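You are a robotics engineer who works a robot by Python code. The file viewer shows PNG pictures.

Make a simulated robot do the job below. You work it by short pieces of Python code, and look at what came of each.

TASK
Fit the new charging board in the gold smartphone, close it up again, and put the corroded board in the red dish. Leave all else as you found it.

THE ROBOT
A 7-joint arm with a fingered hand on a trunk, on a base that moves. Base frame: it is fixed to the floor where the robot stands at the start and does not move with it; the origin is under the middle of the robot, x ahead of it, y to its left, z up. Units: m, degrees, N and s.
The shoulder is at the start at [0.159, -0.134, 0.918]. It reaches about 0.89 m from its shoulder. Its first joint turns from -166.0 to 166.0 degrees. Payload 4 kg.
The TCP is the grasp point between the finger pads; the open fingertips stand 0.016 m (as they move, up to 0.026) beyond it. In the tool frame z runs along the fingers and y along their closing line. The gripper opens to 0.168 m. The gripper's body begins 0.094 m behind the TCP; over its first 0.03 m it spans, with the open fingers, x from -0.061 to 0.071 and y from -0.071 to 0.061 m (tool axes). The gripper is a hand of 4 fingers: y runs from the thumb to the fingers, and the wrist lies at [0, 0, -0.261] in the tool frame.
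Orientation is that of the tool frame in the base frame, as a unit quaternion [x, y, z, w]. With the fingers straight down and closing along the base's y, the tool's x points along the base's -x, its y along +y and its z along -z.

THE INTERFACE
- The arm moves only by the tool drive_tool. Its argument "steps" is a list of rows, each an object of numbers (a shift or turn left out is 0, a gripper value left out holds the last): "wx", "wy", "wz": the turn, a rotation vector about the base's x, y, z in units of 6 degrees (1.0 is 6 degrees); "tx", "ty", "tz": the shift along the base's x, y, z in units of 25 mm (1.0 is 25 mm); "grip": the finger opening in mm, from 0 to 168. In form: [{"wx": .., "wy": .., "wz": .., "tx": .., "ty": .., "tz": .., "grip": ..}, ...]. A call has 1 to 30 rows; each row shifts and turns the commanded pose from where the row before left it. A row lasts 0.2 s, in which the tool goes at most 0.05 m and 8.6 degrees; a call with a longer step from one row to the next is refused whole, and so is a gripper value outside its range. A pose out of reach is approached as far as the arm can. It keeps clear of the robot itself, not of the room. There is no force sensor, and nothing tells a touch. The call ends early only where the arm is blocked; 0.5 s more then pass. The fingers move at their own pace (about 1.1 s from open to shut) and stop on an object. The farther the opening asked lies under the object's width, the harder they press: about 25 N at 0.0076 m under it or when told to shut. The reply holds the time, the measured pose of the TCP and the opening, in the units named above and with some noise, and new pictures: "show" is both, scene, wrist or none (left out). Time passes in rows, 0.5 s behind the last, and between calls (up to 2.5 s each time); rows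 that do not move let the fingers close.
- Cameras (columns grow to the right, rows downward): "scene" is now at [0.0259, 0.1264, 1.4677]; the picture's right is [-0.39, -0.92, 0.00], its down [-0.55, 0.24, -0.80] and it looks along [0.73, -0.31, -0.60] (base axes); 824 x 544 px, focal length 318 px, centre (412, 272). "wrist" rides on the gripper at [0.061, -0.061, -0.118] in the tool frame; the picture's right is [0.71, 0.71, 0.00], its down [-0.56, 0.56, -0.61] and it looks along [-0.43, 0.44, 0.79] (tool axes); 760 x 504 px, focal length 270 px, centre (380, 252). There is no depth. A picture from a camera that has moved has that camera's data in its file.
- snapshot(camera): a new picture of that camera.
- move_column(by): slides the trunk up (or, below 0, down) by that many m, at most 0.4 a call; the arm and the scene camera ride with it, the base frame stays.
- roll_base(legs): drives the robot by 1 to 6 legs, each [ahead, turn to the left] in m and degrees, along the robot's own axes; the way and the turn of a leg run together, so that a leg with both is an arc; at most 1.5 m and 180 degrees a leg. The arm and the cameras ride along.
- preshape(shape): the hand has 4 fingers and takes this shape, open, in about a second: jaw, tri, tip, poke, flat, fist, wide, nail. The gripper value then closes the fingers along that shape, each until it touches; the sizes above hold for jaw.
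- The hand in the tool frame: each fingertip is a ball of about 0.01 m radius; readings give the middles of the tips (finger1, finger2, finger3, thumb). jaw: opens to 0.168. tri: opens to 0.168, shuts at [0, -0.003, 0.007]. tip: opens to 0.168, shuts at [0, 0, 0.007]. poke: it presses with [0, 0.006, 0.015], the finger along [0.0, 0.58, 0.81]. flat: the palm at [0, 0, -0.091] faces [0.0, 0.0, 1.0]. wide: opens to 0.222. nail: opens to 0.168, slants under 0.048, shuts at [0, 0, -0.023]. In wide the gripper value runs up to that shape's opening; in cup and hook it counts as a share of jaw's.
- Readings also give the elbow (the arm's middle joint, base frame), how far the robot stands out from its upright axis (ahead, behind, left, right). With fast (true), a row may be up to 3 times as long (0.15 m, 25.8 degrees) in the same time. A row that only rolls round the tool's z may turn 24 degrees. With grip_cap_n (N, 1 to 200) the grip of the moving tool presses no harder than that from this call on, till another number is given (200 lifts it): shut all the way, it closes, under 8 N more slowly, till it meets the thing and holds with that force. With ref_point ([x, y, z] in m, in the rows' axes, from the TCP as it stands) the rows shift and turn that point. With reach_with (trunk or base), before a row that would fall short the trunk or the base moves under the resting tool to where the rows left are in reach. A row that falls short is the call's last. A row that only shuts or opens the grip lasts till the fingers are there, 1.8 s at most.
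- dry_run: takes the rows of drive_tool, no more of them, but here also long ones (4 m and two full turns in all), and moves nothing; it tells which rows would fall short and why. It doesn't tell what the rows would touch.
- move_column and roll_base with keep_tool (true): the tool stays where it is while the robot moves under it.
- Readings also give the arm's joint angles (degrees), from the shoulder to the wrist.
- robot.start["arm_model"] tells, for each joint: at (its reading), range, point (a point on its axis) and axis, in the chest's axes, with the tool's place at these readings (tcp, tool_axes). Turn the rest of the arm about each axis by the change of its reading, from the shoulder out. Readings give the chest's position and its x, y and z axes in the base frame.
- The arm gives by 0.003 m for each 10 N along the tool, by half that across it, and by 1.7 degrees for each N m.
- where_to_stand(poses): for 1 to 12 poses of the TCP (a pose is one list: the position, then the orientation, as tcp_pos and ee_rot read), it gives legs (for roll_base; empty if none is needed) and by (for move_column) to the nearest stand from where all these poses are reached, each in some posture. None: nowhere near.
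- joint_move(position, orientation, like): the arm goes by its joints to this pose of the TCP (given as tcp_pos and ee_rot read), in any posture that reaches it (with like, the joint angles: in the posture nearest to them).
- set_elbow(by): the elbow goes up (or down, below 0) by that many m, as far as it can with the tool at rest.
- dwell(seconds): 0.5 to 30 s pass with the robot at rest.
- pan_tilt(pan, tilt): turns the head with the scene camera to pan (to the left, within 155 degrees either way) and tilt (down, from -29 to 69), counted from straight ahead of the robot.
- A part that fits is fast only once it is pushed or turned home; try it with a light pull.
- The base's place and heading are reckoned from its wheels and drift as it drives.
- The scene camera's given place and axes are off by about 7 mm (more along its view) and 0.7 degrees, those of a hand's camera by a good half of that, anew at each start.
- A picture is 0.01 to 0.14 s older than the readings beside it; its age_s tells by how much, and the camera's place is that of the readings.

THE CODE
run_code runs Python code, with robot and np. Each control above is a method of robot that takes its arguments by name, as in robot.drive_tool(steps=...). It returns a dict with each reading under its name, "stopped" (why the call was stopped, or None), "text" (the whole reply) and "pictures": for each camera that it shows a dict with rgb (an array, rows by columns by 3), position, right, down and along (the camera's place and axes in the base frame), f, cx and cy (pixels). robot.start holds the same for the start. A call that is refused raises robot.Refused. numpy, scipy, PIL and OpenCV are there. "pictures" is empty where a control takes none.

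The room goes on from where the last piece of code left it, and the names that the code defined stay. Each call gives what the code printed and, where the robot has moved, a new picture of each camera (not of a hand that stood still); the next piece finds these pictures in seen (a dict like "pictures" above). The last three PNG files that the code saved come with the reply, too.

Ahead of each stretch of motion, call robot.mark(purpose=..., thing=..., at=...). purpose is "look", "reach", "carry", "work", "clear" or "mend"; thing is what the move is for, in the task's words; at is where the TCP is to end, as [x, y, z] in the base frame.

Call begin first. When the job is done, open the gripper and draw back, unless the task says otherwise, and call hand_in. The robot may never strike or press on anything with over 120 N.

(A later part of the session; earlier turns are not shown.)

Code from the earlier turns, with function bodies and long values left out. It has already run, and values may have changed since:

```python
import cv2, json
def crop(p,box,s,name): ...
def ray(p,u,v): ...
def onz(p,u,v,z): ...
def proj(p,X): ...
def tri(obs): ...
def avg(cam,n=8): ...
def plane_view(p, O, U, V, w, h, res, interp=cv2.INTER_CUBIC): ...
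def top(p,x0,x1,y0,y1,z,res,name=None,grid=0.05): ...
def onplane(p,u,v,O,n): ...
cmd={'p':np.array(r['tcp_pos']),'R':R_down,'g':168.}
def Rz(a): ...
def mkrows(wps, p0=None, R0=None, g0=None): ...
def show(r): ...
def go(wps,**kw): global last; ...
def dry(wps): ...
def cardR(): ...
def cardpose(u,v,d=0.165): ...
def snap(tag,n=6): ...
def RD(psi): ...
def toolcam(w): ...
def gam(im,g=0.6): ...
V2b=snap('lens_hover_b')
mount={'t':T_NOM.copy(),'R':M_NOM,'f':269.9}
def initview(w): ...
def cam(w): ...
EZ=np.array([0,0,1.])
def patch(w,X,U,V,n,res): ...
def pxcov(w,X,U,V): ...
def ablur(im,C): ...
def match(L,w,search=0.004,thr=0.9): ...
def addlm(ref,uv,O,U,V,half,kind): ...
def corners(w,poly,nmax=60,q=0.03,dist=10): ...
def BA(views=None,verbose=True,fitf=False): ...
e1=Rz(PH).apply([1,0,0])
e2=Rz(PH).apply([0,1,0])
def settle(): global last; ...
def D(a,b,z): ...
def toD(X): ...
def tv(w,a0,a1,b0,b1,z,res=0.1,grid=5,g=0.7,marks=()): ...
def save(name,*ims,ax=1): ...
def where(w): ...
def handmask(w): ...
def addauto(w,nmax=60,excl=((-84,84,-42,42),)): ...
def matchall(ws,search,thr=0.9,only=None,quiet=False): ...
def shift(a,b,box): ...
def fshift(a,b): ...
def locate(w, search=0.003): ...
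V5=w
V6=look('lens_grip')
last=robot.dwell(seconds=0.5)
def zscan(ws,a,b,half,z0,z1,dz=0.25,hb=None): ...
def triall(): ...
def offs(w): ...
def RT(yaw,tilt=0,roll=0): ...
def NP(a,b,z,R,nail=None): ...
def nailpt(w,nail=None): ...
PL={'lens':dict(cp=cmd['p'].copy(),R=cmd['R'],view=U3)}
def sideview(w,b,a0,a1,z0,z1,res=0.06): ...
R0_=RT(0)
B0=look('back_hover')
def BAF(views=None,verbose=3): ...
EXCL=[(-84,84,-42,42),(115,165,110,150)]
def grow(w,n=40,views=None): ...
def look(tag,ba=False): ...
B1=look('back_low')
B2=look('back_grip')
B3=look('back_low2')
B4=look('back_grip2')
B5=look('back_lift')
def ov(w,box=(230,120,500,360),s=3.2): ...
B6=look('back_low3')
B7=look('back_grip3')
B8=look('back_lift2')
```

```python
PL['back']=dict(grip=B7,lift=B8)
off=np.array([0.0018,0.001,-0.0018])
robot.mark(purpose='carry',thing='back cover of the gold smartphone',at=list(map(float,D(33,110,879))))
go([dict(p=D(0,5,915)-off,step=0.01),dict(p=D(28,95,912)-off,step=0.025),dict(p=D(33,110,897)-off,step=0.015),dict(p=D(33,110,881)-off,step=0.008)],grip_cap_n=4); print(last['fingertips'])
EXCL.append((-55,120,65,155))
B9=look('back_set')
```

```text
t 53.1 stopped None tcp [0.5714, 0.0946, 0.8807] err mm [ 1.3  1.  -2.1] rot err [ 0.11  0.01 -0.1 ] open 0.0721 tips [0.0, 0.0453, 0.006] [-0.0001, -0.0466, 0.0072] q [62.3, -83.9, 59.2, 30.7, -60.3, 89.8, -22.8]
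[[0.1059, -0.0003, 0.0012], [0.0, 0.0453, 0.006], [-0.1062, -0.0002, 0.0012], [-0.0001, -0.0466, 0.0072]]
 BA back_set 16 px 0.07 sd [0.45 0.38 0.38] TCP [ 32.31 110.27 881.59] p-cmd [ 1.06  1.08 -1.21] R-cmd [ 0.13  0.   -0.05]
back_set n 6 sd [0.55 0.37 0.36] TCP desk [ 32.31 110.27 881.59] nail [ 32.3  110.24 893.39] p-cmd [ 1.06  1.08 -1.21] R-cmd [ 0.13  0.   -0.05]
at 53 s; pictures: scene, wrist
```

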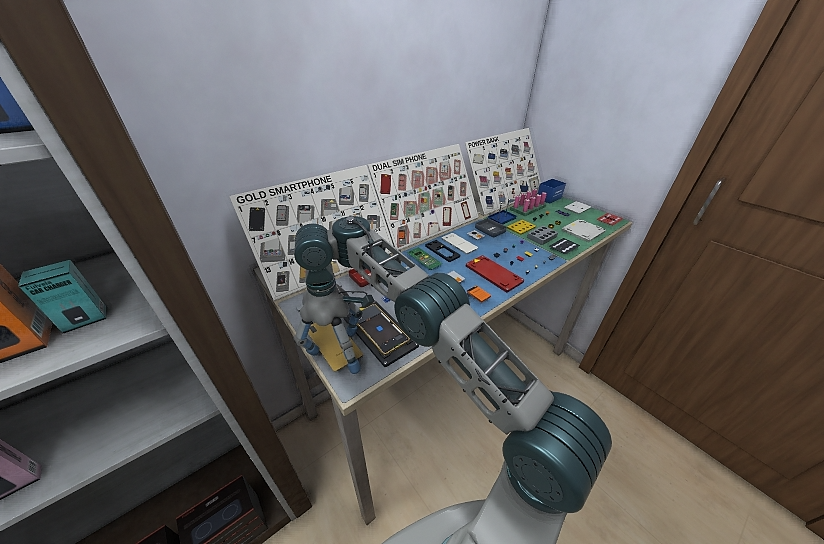

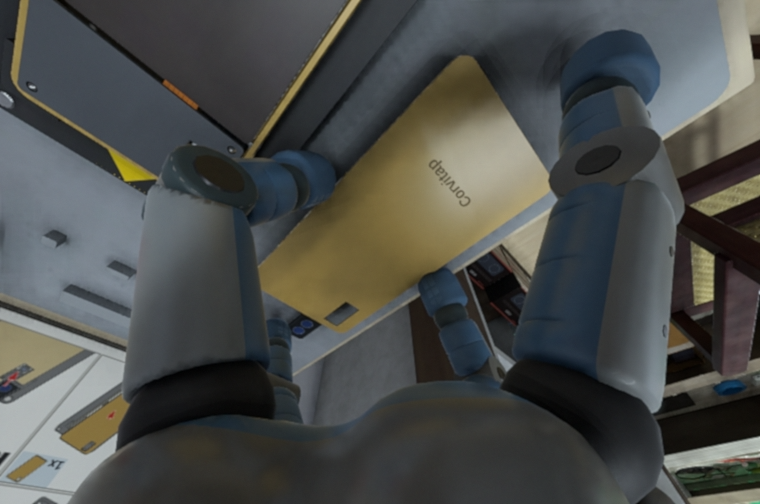

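```python
go([dict(p=cmd['p']-[0,0,0.0038],step=0.002)])
B10=look('back_set2'); print(fshift(B9,B10),shift(B9,B10,(420,150,480,215)))
PL['back'].update(cp=cmd['p'].copy(),R=cmd['R'],view=B10)
robot.mark(purpose='clear',thing='back cover of the gold smartphone',at=list(map(float,D(33,110,915))))
go([dict(g=77),dict(g=88),dict(p=cmd['p']+[0,0,0.04],step=0.014)],grip_cap_n=200)
B11=look('back_left')
save('a.png',tv(B11,-70,165,50,170,864.4,0.25,10))
```

```text
t 53.7 stopped None tcp [0.5717, 0.0947, 0.8799] err mm [1.6 1.1 0.9] rot err [ 0.04 -0.34 -0.21] open 0.0721 tips [0.0, 0.0453, 0.006] [-0.0001, -0.0466, 0.0072] q [62.7, -84.2, 59.8, 29.9, -60.5, 90.0, -22.6]
 BA back_set2 25 px 0.11 sd [0.35 0.27 0.28] TCP [ 32.39 110.26 880.14] p-cmd [1.15 1.1  1.14] R-cmd [ 0.12 -0.04 -0.13]
back_set2 n 9 sd [0.33 0.24 0.34] TCP desk [ 32.39 110.26 880.14] nail [ 32.38 110.24 891.94] p-cmd [1.15 1.1  1.14] R-cmd [ 0.12 -0.04 -0.13]
((array([0.02, 0.17]), 0.97), (array([0.5 , 0.92]), 0.93), (array([0.66, 0.94]), 0.86)) (array([0.09, 0.12]), 1.0)
t 55.8 stopped None tcp [0.5708, 0.095, 0.9149] err mm [ 0.7  1.4 -4.1] rot err [ 0.26 -0.2  -0.21] open 0.0889 tips [0.0002, 0.054, 0.0073] [0.0002, -0.0537, 0.0072] q [56.8, -78.2, 50.8, 39.1, -58.2, 89.8, -25.0]
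back_left n 14 sd [0.16 0.24 0.27] TCP desk [ 33.07 110.31 915.32] nail [ 33.02 110.28 927.12] p-cmd [ 1.79  1.32 -3.68] R-cmd [ 0.19 -0.21 -0.1 ]
at 56 s; pictures: scene, wrist, a.png
```

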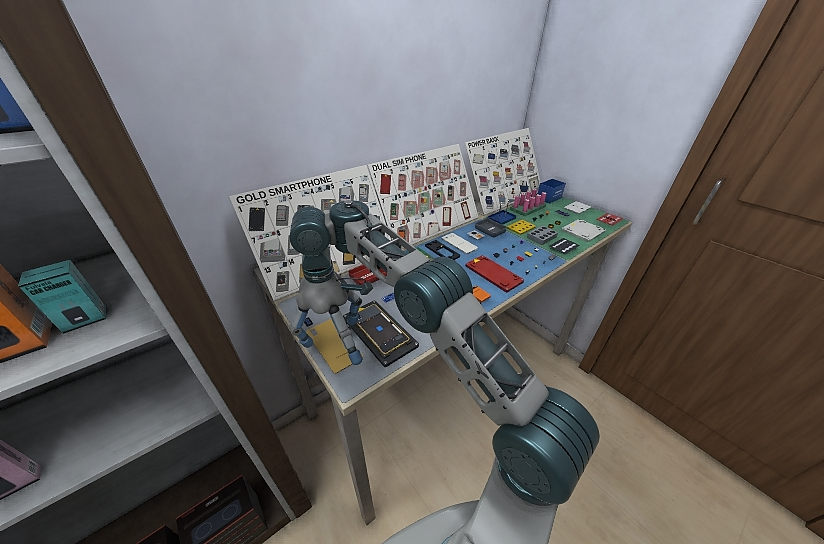

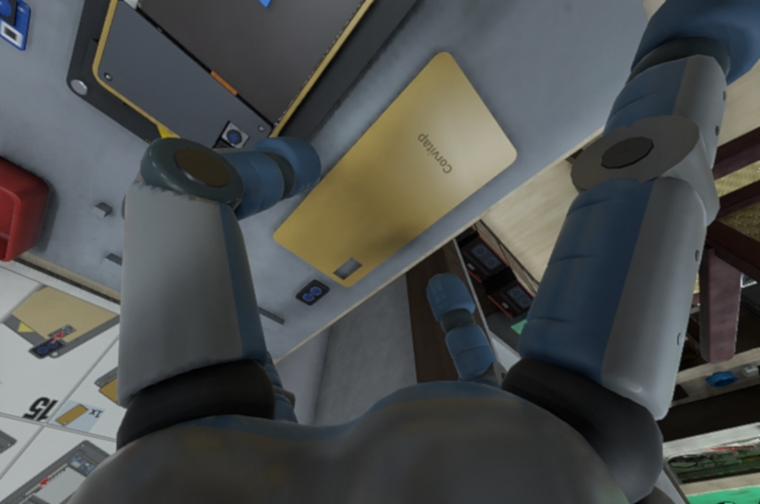

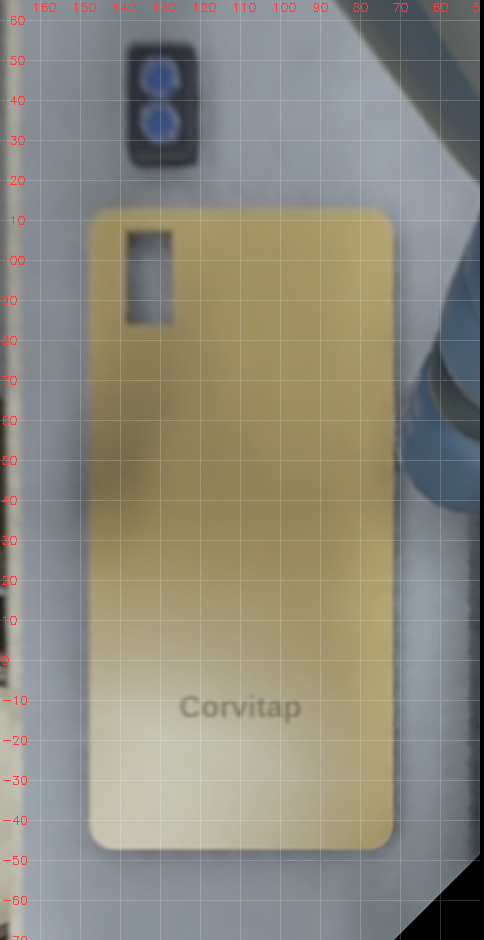

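```python
PL['back']['after']=B11
r=robot.preshape(shape='nail'); cmd['g']=168.
robot.mark(purpose='reach',thing='charging coil of the gold smartphone',at=list(map(float,D(0,0,872))))
off=np.array([0.0018,0.001,-0.0018])
go([dict(p=D(-10,20,912)-off,step=0.03)])
I0=look('inside0',ba=True)
save('a.png',tv(I0,-95,95,-50,50,881,0.14,10,g=0.6))
crop(gam(avg('scene')['rgb']),(330,280,440,380),10,'b.png');
```

```text
t 58.1 stopped None tcp [0.5546, -0.0037, 0.9122] err mm [ 3.1  0.7 -1.6] rot err [-0.1  -0.13  0.02] open 0.1675 tips [0.0002, 0.0933, 0.0073] [-0.0001, -0.0933, 0.0076] q [73.2, -83.9, 51.7, 38.1, -68.2, 90.1, -25.9]
 BA inside0 38 px 0.06 sd [0.14 0.15 0.18] TCP [ -8.55  19.21 912.57] p-cmd [ 3.4   0.61 -1.23] R-cmd [ 0.14 -0.14 -0.08]
inside0 n 26 sd [0.09 0.1  0.13] TCP desk [ -8.55  19.21 912.57] nail [ -8.58  19.19 924.37] p-cmd [ 3.4   0.61 -1.23] R-cmd [ 0.14 -0.14 -0.08]
at 58 s; pictures: scene, wrist, a.png, b.png
```

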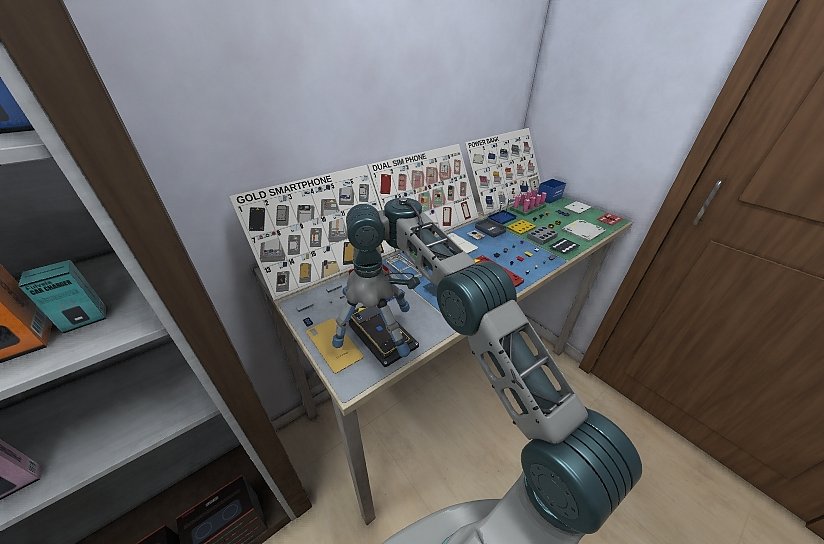

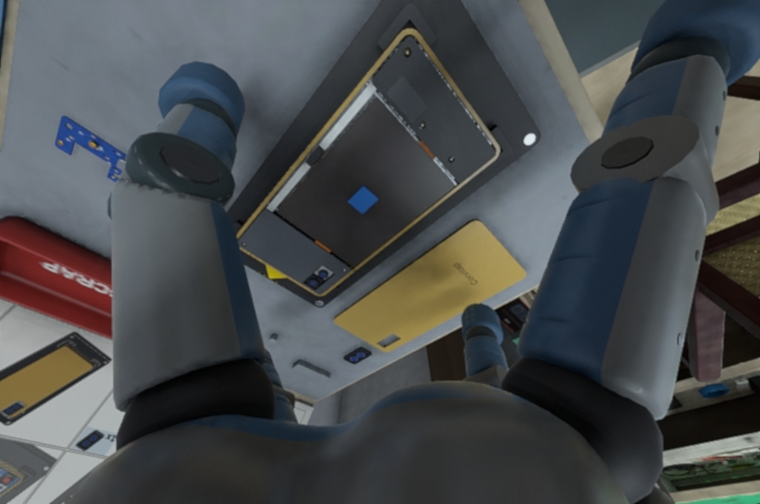

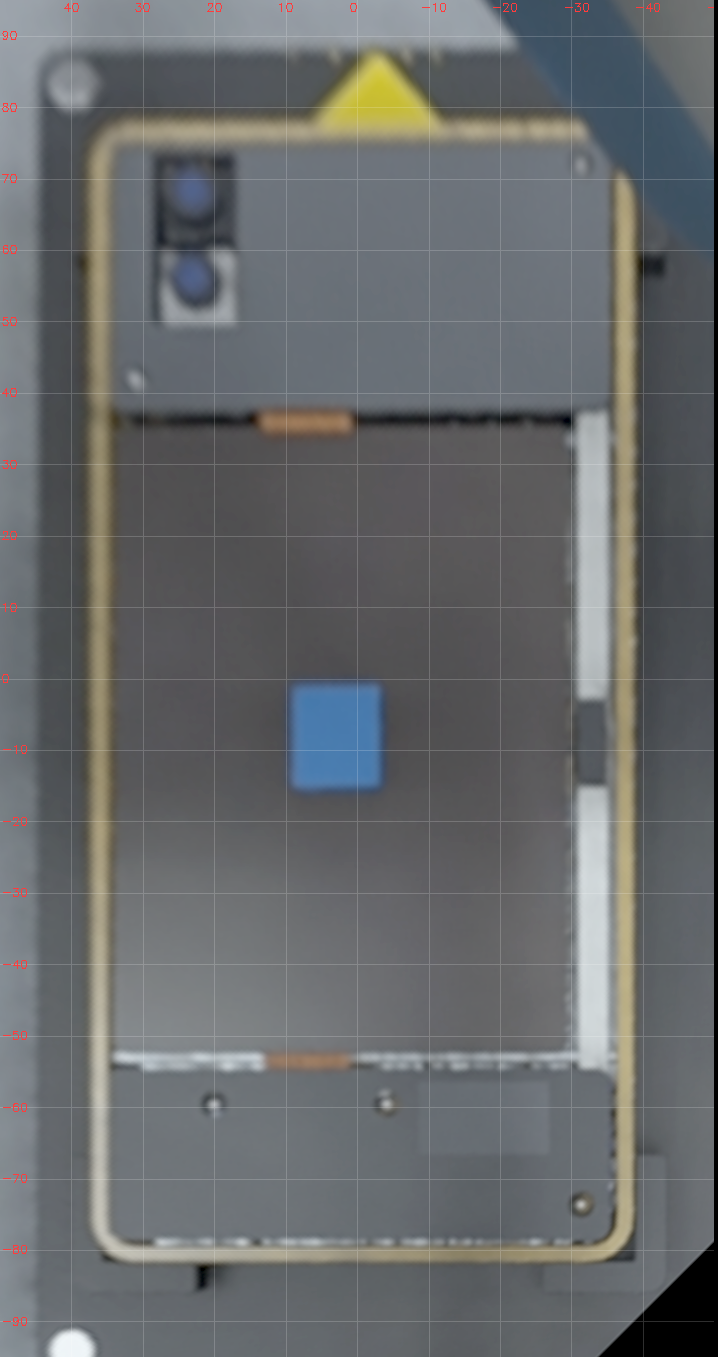

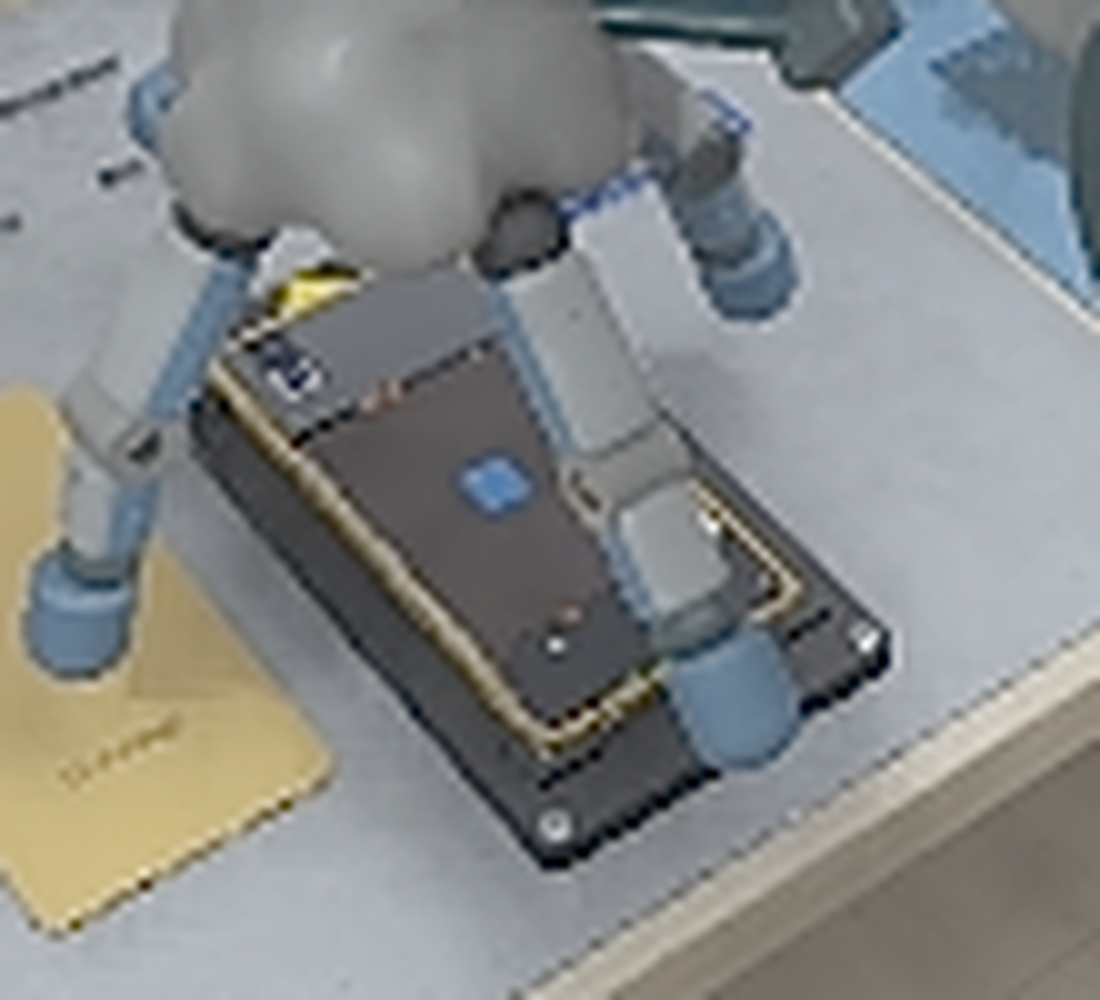

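```python
print('flex top end',zscan([I0,B11,B9],36,7,4,876,886,hb=9))
print('pin TL',zscan([I0,B11],42,31,3,876,886))
print('pin TR',zscan([I0,B11,B9],72,-31,2.5,876,886))
print('tab corner',zscan([I0,B11],0,3,2.5,876,888,hb=3))
print('cam',zscan([I0,B11],55,22,6,876,886))
save('a.png',tv(B11,-20,85,-45,45,881,0.12,5,g=0.6),tv(I0,-20,85,-45,45,881,0.12,5,g=0.6))
save('b.png',tv(B9,-20,85,-45,45,881,0.12,5,g=0.6))
crop(gam(I0['rgb'],0.55),(330,20,520,230),6,'c.png');
```

```text
flex top end (np.float64(879.82), np.float64(0.89))
pin TL (np.float64(881.95), np.float64(0.8))
pin TR (np.float64(881.19), np.float64(0.73))
tab corner (np.float64(887.75), np.float64(0.2))
cam (np.float64(880.41), np.float64(0.83))
at 58 s; pictures: a.png, b.png, c.png
```

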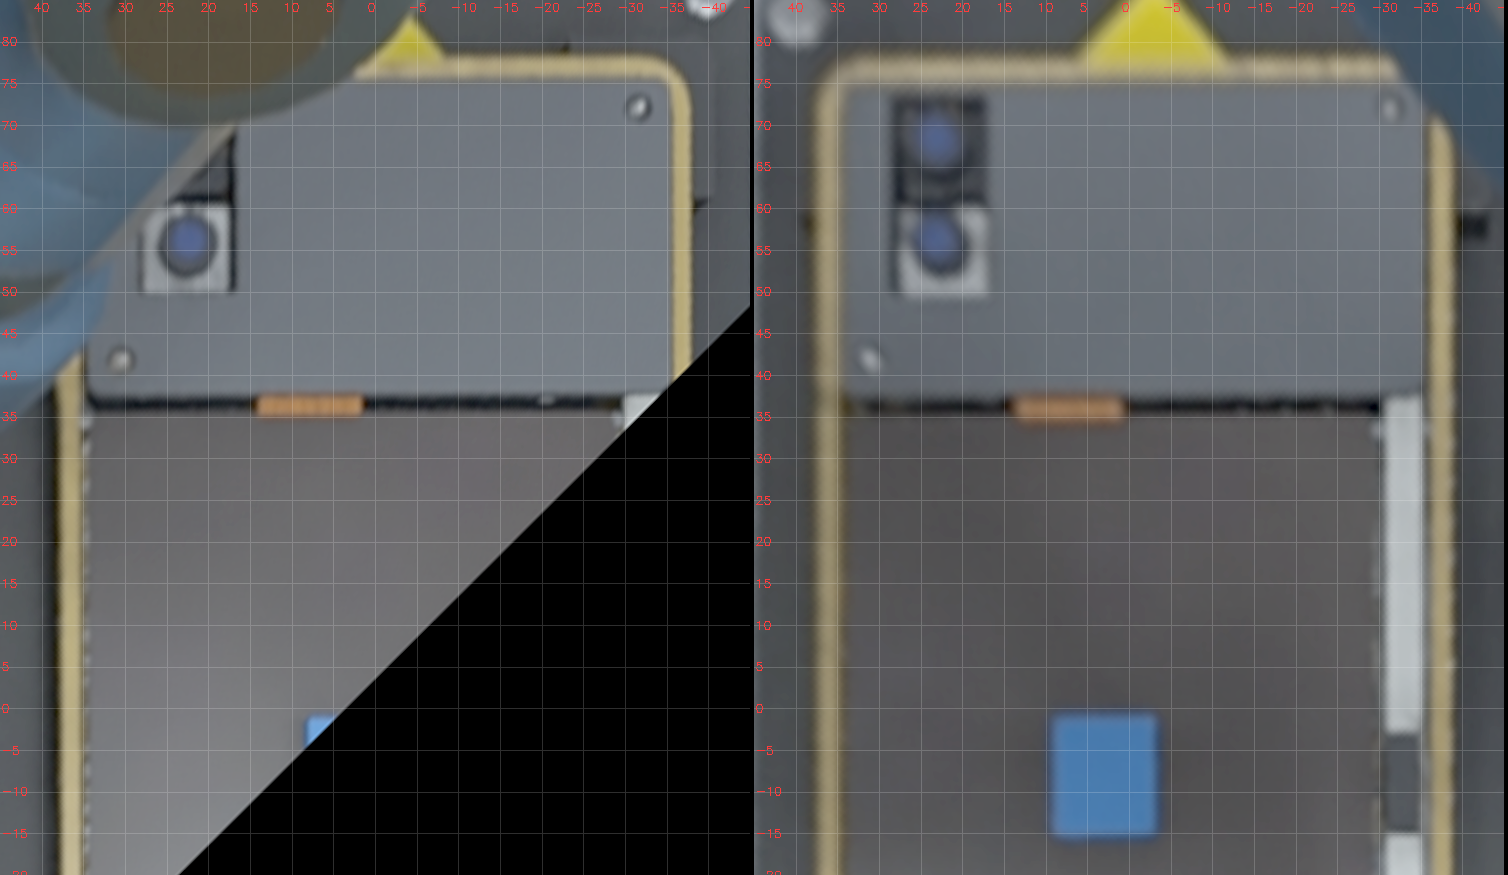

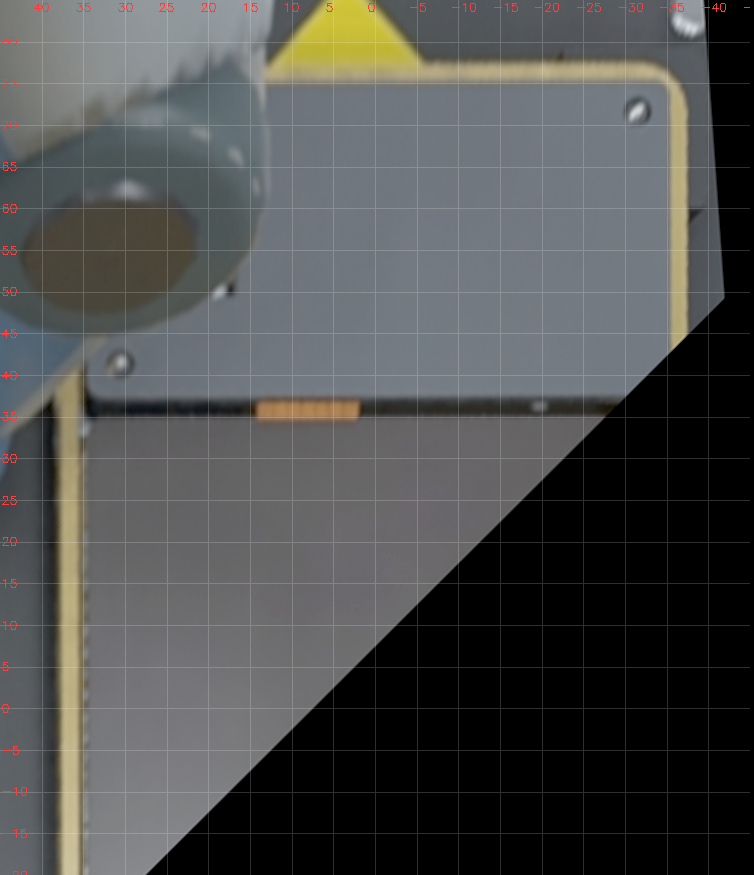

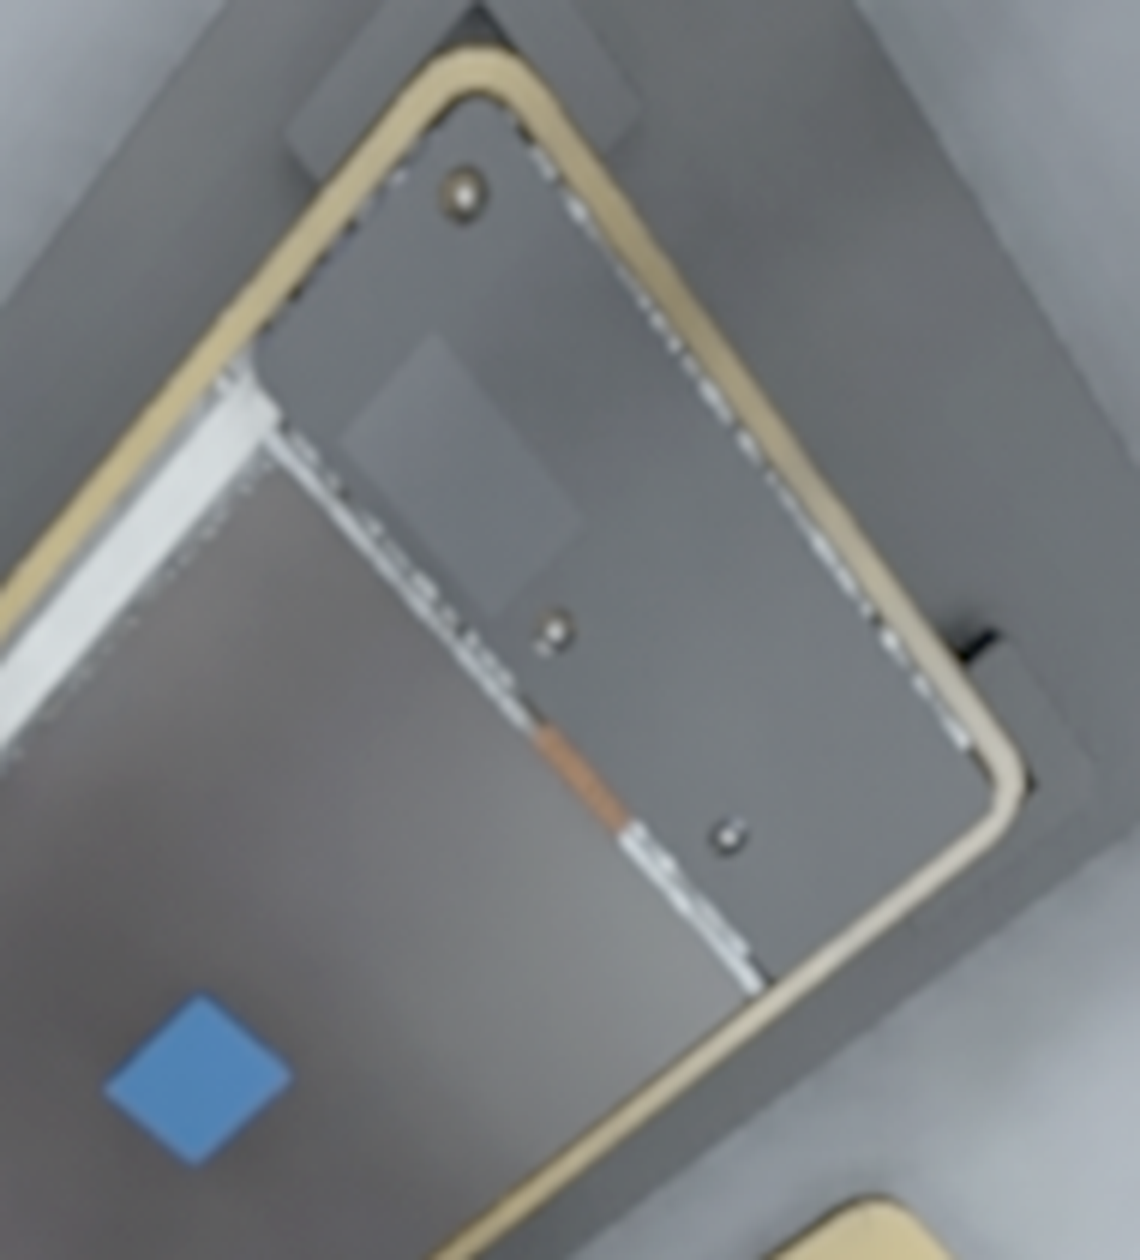

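```python
def tcam(w):
    M=mount['R'].as_matrix(); return dict(position=mount['t'],right=M[:,0],down=M[:,1],along=M[:,2],f=mount['f'],cx=380.,cy=252.,rgb=w['rgb'])
for nm,w,uv in [('30',V2b,(189,160)),('41',V5,(161,154)),('19.6',V6,(206,169)),('shut',B2,(236,179)),('64',B0,(184,160)),('86',B3,(205,170)),('168',I0,(191,160))]:
    print(nm,[np.round(onplane(tcam(w),*uv,[x,0,0],np.array([1,0,0.]))*1e3,1)[1:] for x in(0.010,0.013,0.016)])
def fov(w):
    box=(130,120,520,400); s=2.3
    im=np.array(crop(gam(w['rgb'],0.55),box,s,'/tmp/t.png')); return im
save('a.png',fov(B2),fov(V6))
print(shift(V6,B2,(300,215,365,270)))
```

```text
30 [array([-77.8, -48.5]), array([-76.8, -52.5]), array([-75.7, -56.5])]
41 [array([-81.7, -52.7]), array([-80.4, -56.4]), array([-79.1, -60.2])]
19.6 [array([-74.1, -47.5]), array([-73.3, -51.5]), array([-72.5, -55.6])]
shut [array([-68. , -43.2]), array([-67.5, -47.6]), array([-67. , -51.9])]
64 [array([-78.4, -49.6]), array([-77.3, -53.6]), array([-76.2, -57.5])]
86 [array([-74.1, -48. ]), array([-73.2, -52.1]), array([-72.4, -56.2])]
168 [array([-77.6, -48. ]), array([-76.6, -52.1]), array([-75.5, -56.1])]
(array([-0.2 ,  2.75]), 0.46)
at 58 s; pictures: t.png, a.png
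```

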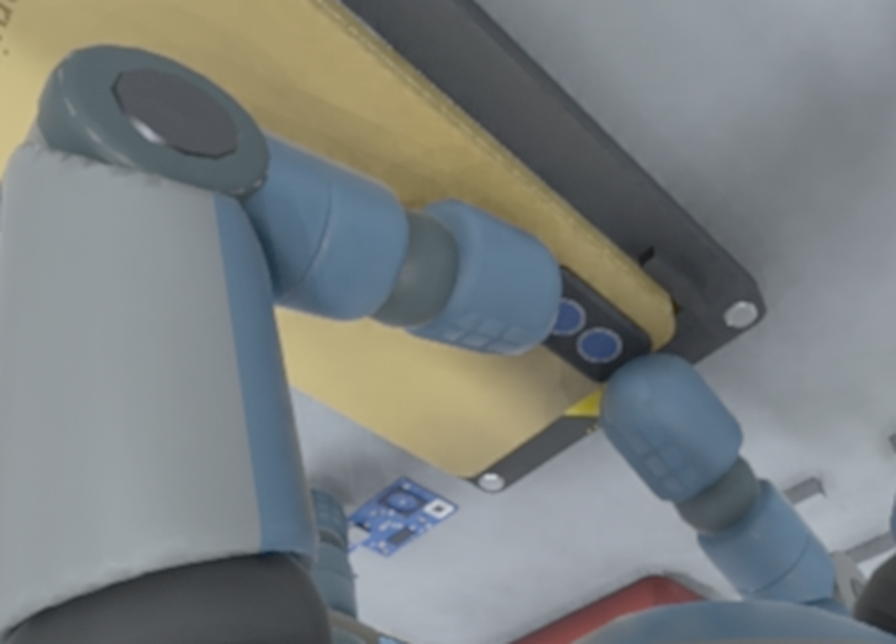

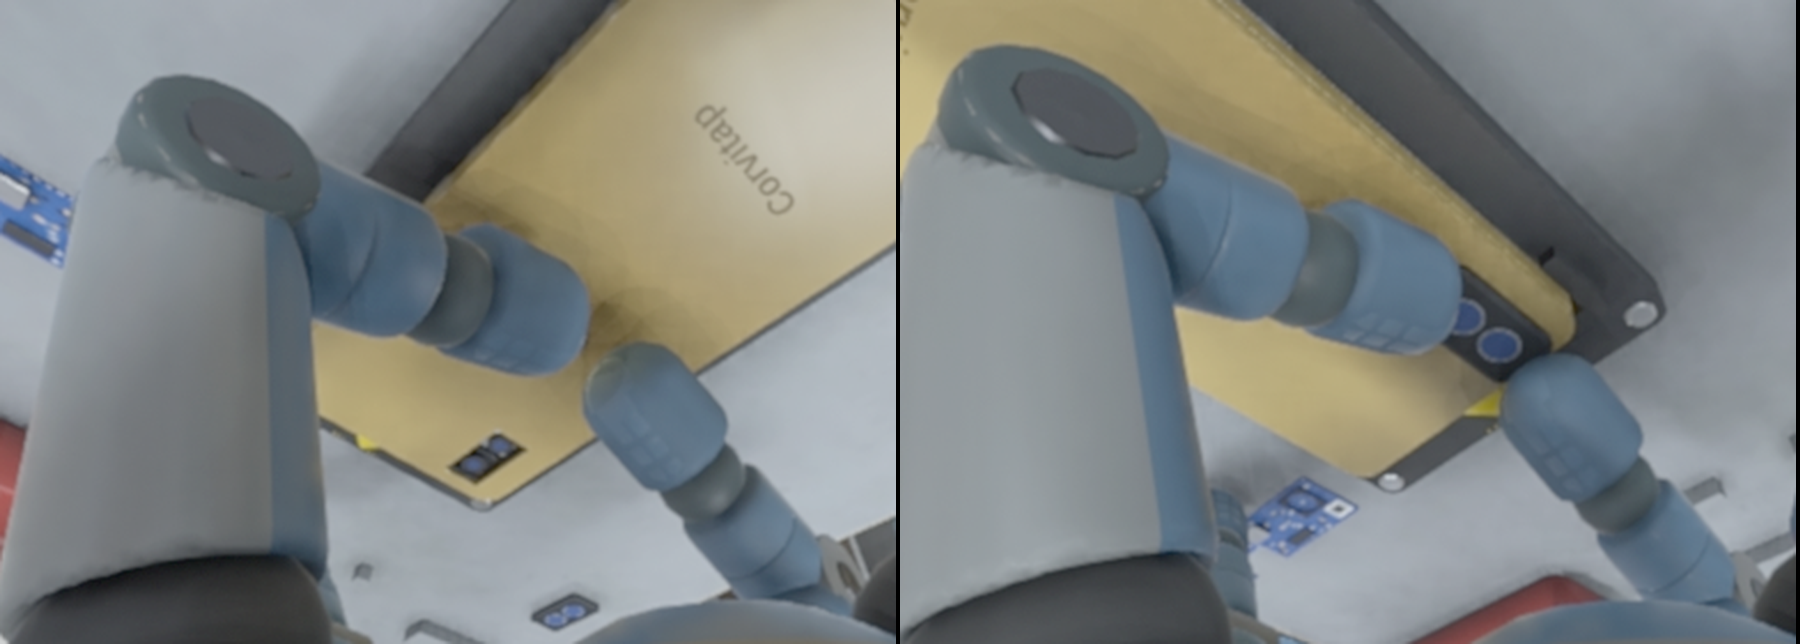

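```python
off=np.array([0.0022,0.0007,-0.0015])
go([dict(p=D(-8.5,10,903)-off,g=13,n=6),dict(p=NP(-8.5,2.6,900,R0_)-off,n=4),dict(p=NP(-8.5,2.6,886,R0_)-off,step=0.006)],grip_cap_n=200); print(last['fingertips'])
I1=look('sheet_hover',ba=True)
save('a.png',tv(I1,-85,45,-45,45,881,0.12,5,g=0.6),tv(I0,-85,45,-45,45,881,0.12,5,g=0.6))
crop(gam(I1['rgb']),(280,170,500,370),6,'b.png');
print(zscan([I0,I1],-8.5,2.6,9,878,886),'pins',zscan([I0,I1],-59.5,20,2.5,876,886),zscan([I0,I1],-59.5,-4,2.5,876,886),zscan([I0,I1],-73.5,-31,2.5,876,886),'flex',zscan([I0,I1],-53.5,7,2.5,876,886,hb=9),'spk',zscan([I0,I1],-61.5,-17.5,6,876,886,hb=11),'clip',zscan([I0,I1],-9,-33,8,874,886,hb=2))
```

```text
t 61.1 stopped None tcp [0.5591, -0.0197, 0.8738] err mm [ 2.1  0.8 -1.9] rot err [-0.1  -0.13  0.02] open 0.0137 tips [0.0001, 0.0153, -0.0267] [-0.0004, -0.0127, -0.026] q [78.6, -87.4, 61.0, 28.9, -71.3, 90.1, -24.7]
[[0.1223, -0.0001, -0.0105], [0.0001, 0.0153, -0.0267], [-0.1213, -0.0002, -0.0099], [-0.0004, -0.0127, -0.026]]
 BA sheet_hover 22 px 0.07 sd [0.16 0.11 0.17] TCP [ -9.14   2.2  873.96] p-cmd [ 1.68  0.15 -1.74] R-cmd [-0.17 -0.04 -0.07]
sheet_hover n 15 sd [0.18 0.14 0.2 ] TCP desk [ -9.14   2.2  873.96] nail [ -9.14   2.24 885.76] p-cmd [ 1.68  0.15 -1.74] R-cmd [-0.17 -0.04 -0.07]
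(np.float64(878.96), np.float64(0.42)) pins (np.float64(880.1), np.float64(0.81)) (np.float64(880.76), np.float64(0.51)) (np.float64(880.69), np.float64(0.64)) flex (np.float64(879.57), np.float64(0.9)) spk (np.float64(878.26), np.float64(0.55)) clip (np.float64(879.65), np.float64(0.86))
at 61 s; pictures: scene, wrist, a.png, b.png
```

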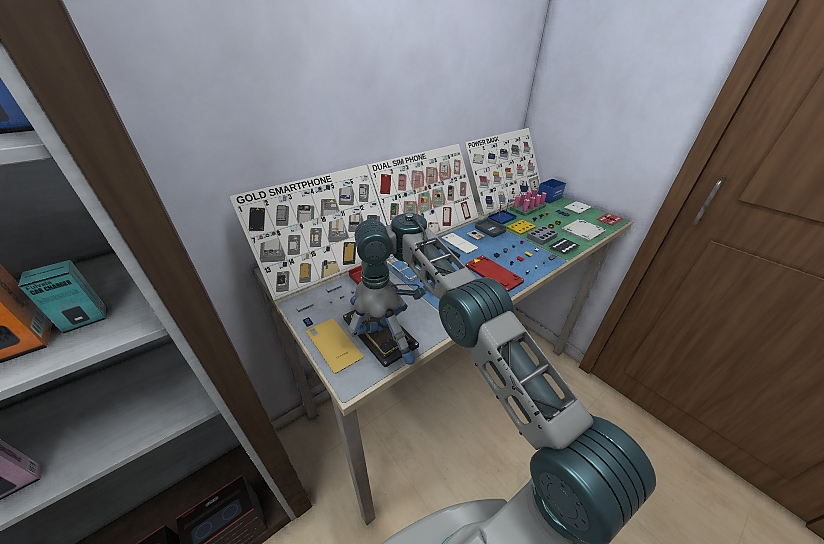

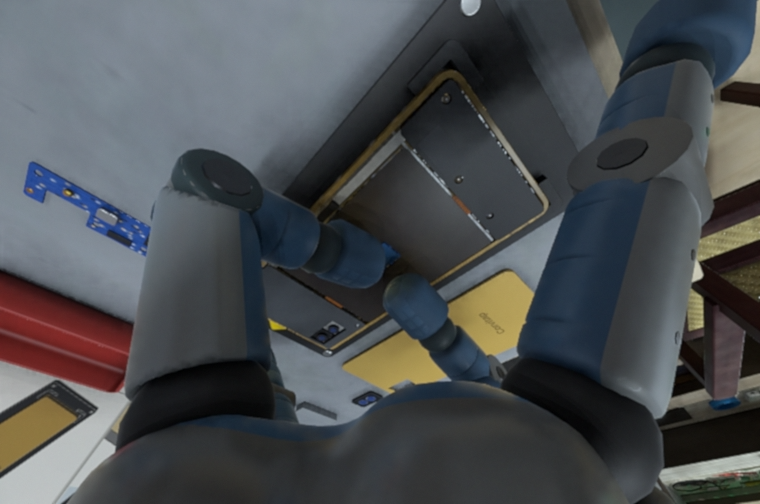

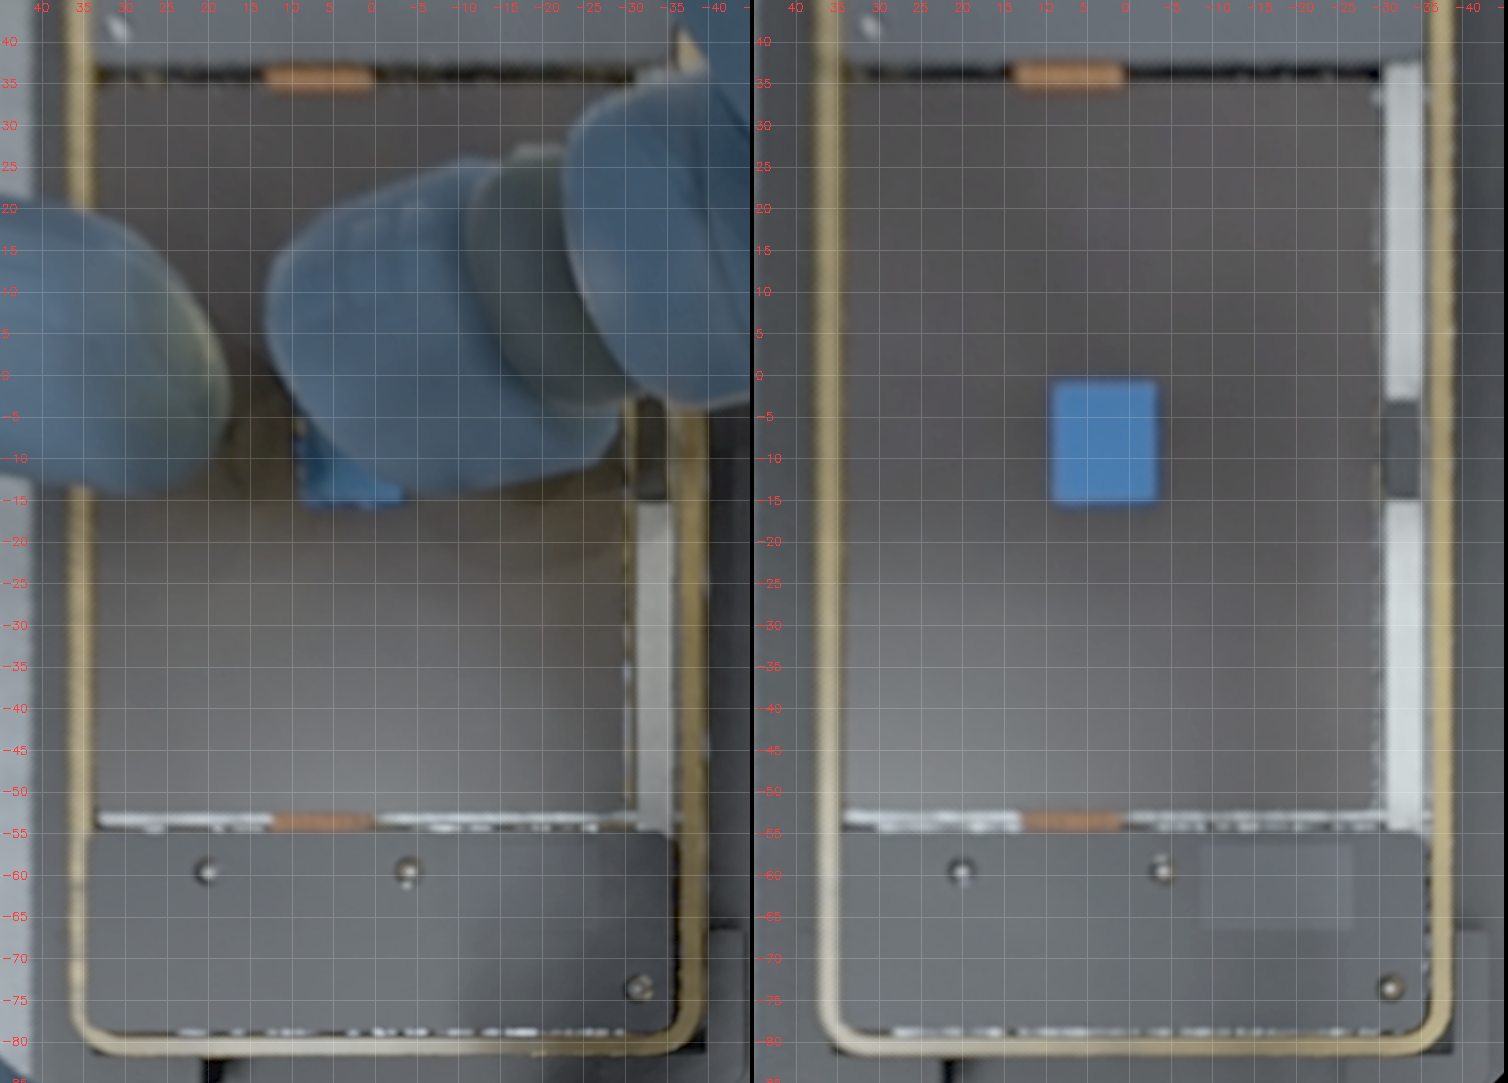

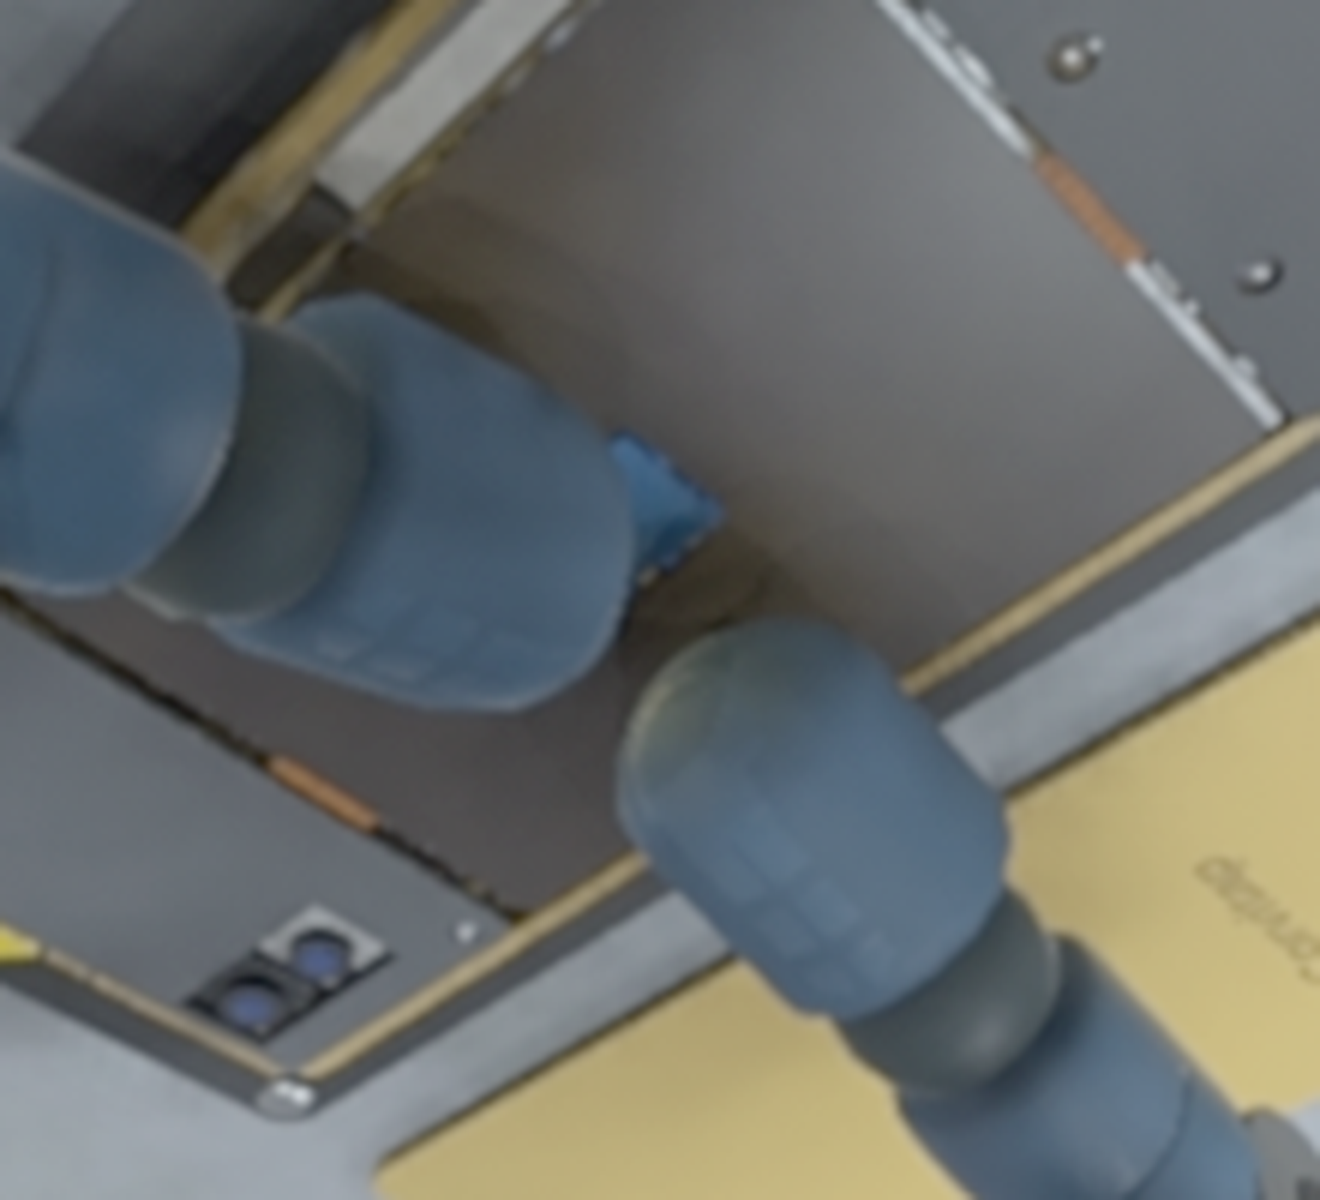

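```python
def nudge(w,a=None,b=None,z=None,nail=None):
    n=nailpt(w,nail); d=np.array([0 if t is None else t-c for t,c in zip((a,b,z),n)])
    return cmd['p']+(d[0]*e1+d[1]*e2+d[2]*EZ)/1e3
go([dict(p=nudge(I1,-8.5,2.6,882),n=4)]); print(last['fingertips'])
I2=look('sheet_d1')
go([dict(p=nudge(I2,-8.5,2.6,879.8),n=2)]); print(last['fingertips'])
I3=look('sheet_d2'); print(fshift(I2,I3))
crop(gam(I3['rgb']),(280,170,500,370),6,'b.png');
```

```text
t 62.3 stopped None tcp [0.5592, -0.0191, 0.8704] err mm [ 1.7  0.9 -1.5] rot err [-0.21 -0.14 -0.1 ] open 0.0134 tips [-0.0001, 0.0169, -0.0243] [0.0002, -0.016, -0.0239] q [78.9, -87.7, 61.8, 28.0, -71.4, 90.1, -24.6]
[[0.124, 0.0001, -0.0122], [-0.0001, 0.0169, -0.0243], [-0.1237, 0.0003, -0.0127], [0.0002, -0.016, -0.0239]]
sheet_d1 n 15 sd [0.2  0.14 0.23] TCP desk [ -8.58   2.71 870.54] nail [ -8.58   2.75 882.34] p-cmd [ 1.57  0.27 -1.4 ] R-cmd [-0.19 -0.06 -0.08]
t 62.9 stopped None tcp [0.5587, -0.0189, 0.8681] err mm [ 1.1  1.2 -1.3] rot err [-0.21 -0.14 -0.1 ] open 0.0134 tips [-0.0001, 0.0169, -0.0243] [0.0002, -0.016, -0.0239] q [79.2, -87.9, 62.3, 27.6, -71.5, 90.1, -24.5]
[[0.1242, 0.0001, -0.0133], [-0.0001, 0.0169, -0.0243], [-0.1237, 0.0003, -0.0127], [0.0002, -0.016, -0.0239]]
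sheet_d2 n 14 sd [0.2  0.14 0.22] TCP desk [ -8.73   2.42 868.4 ] nail [ -8.73   2.47 880.2 ] p-cmd [ 1.39  0.08 -1.  ] R-cmd [-0.21 -0.06 -0.11]
((array([0.41, 0.86]), 0.86), (array([0.68, 1.18]), 0.82), (array([ 0.03, -0.01]), 0.98))
at 63 s; pictures: scene, wrist, b.png
```

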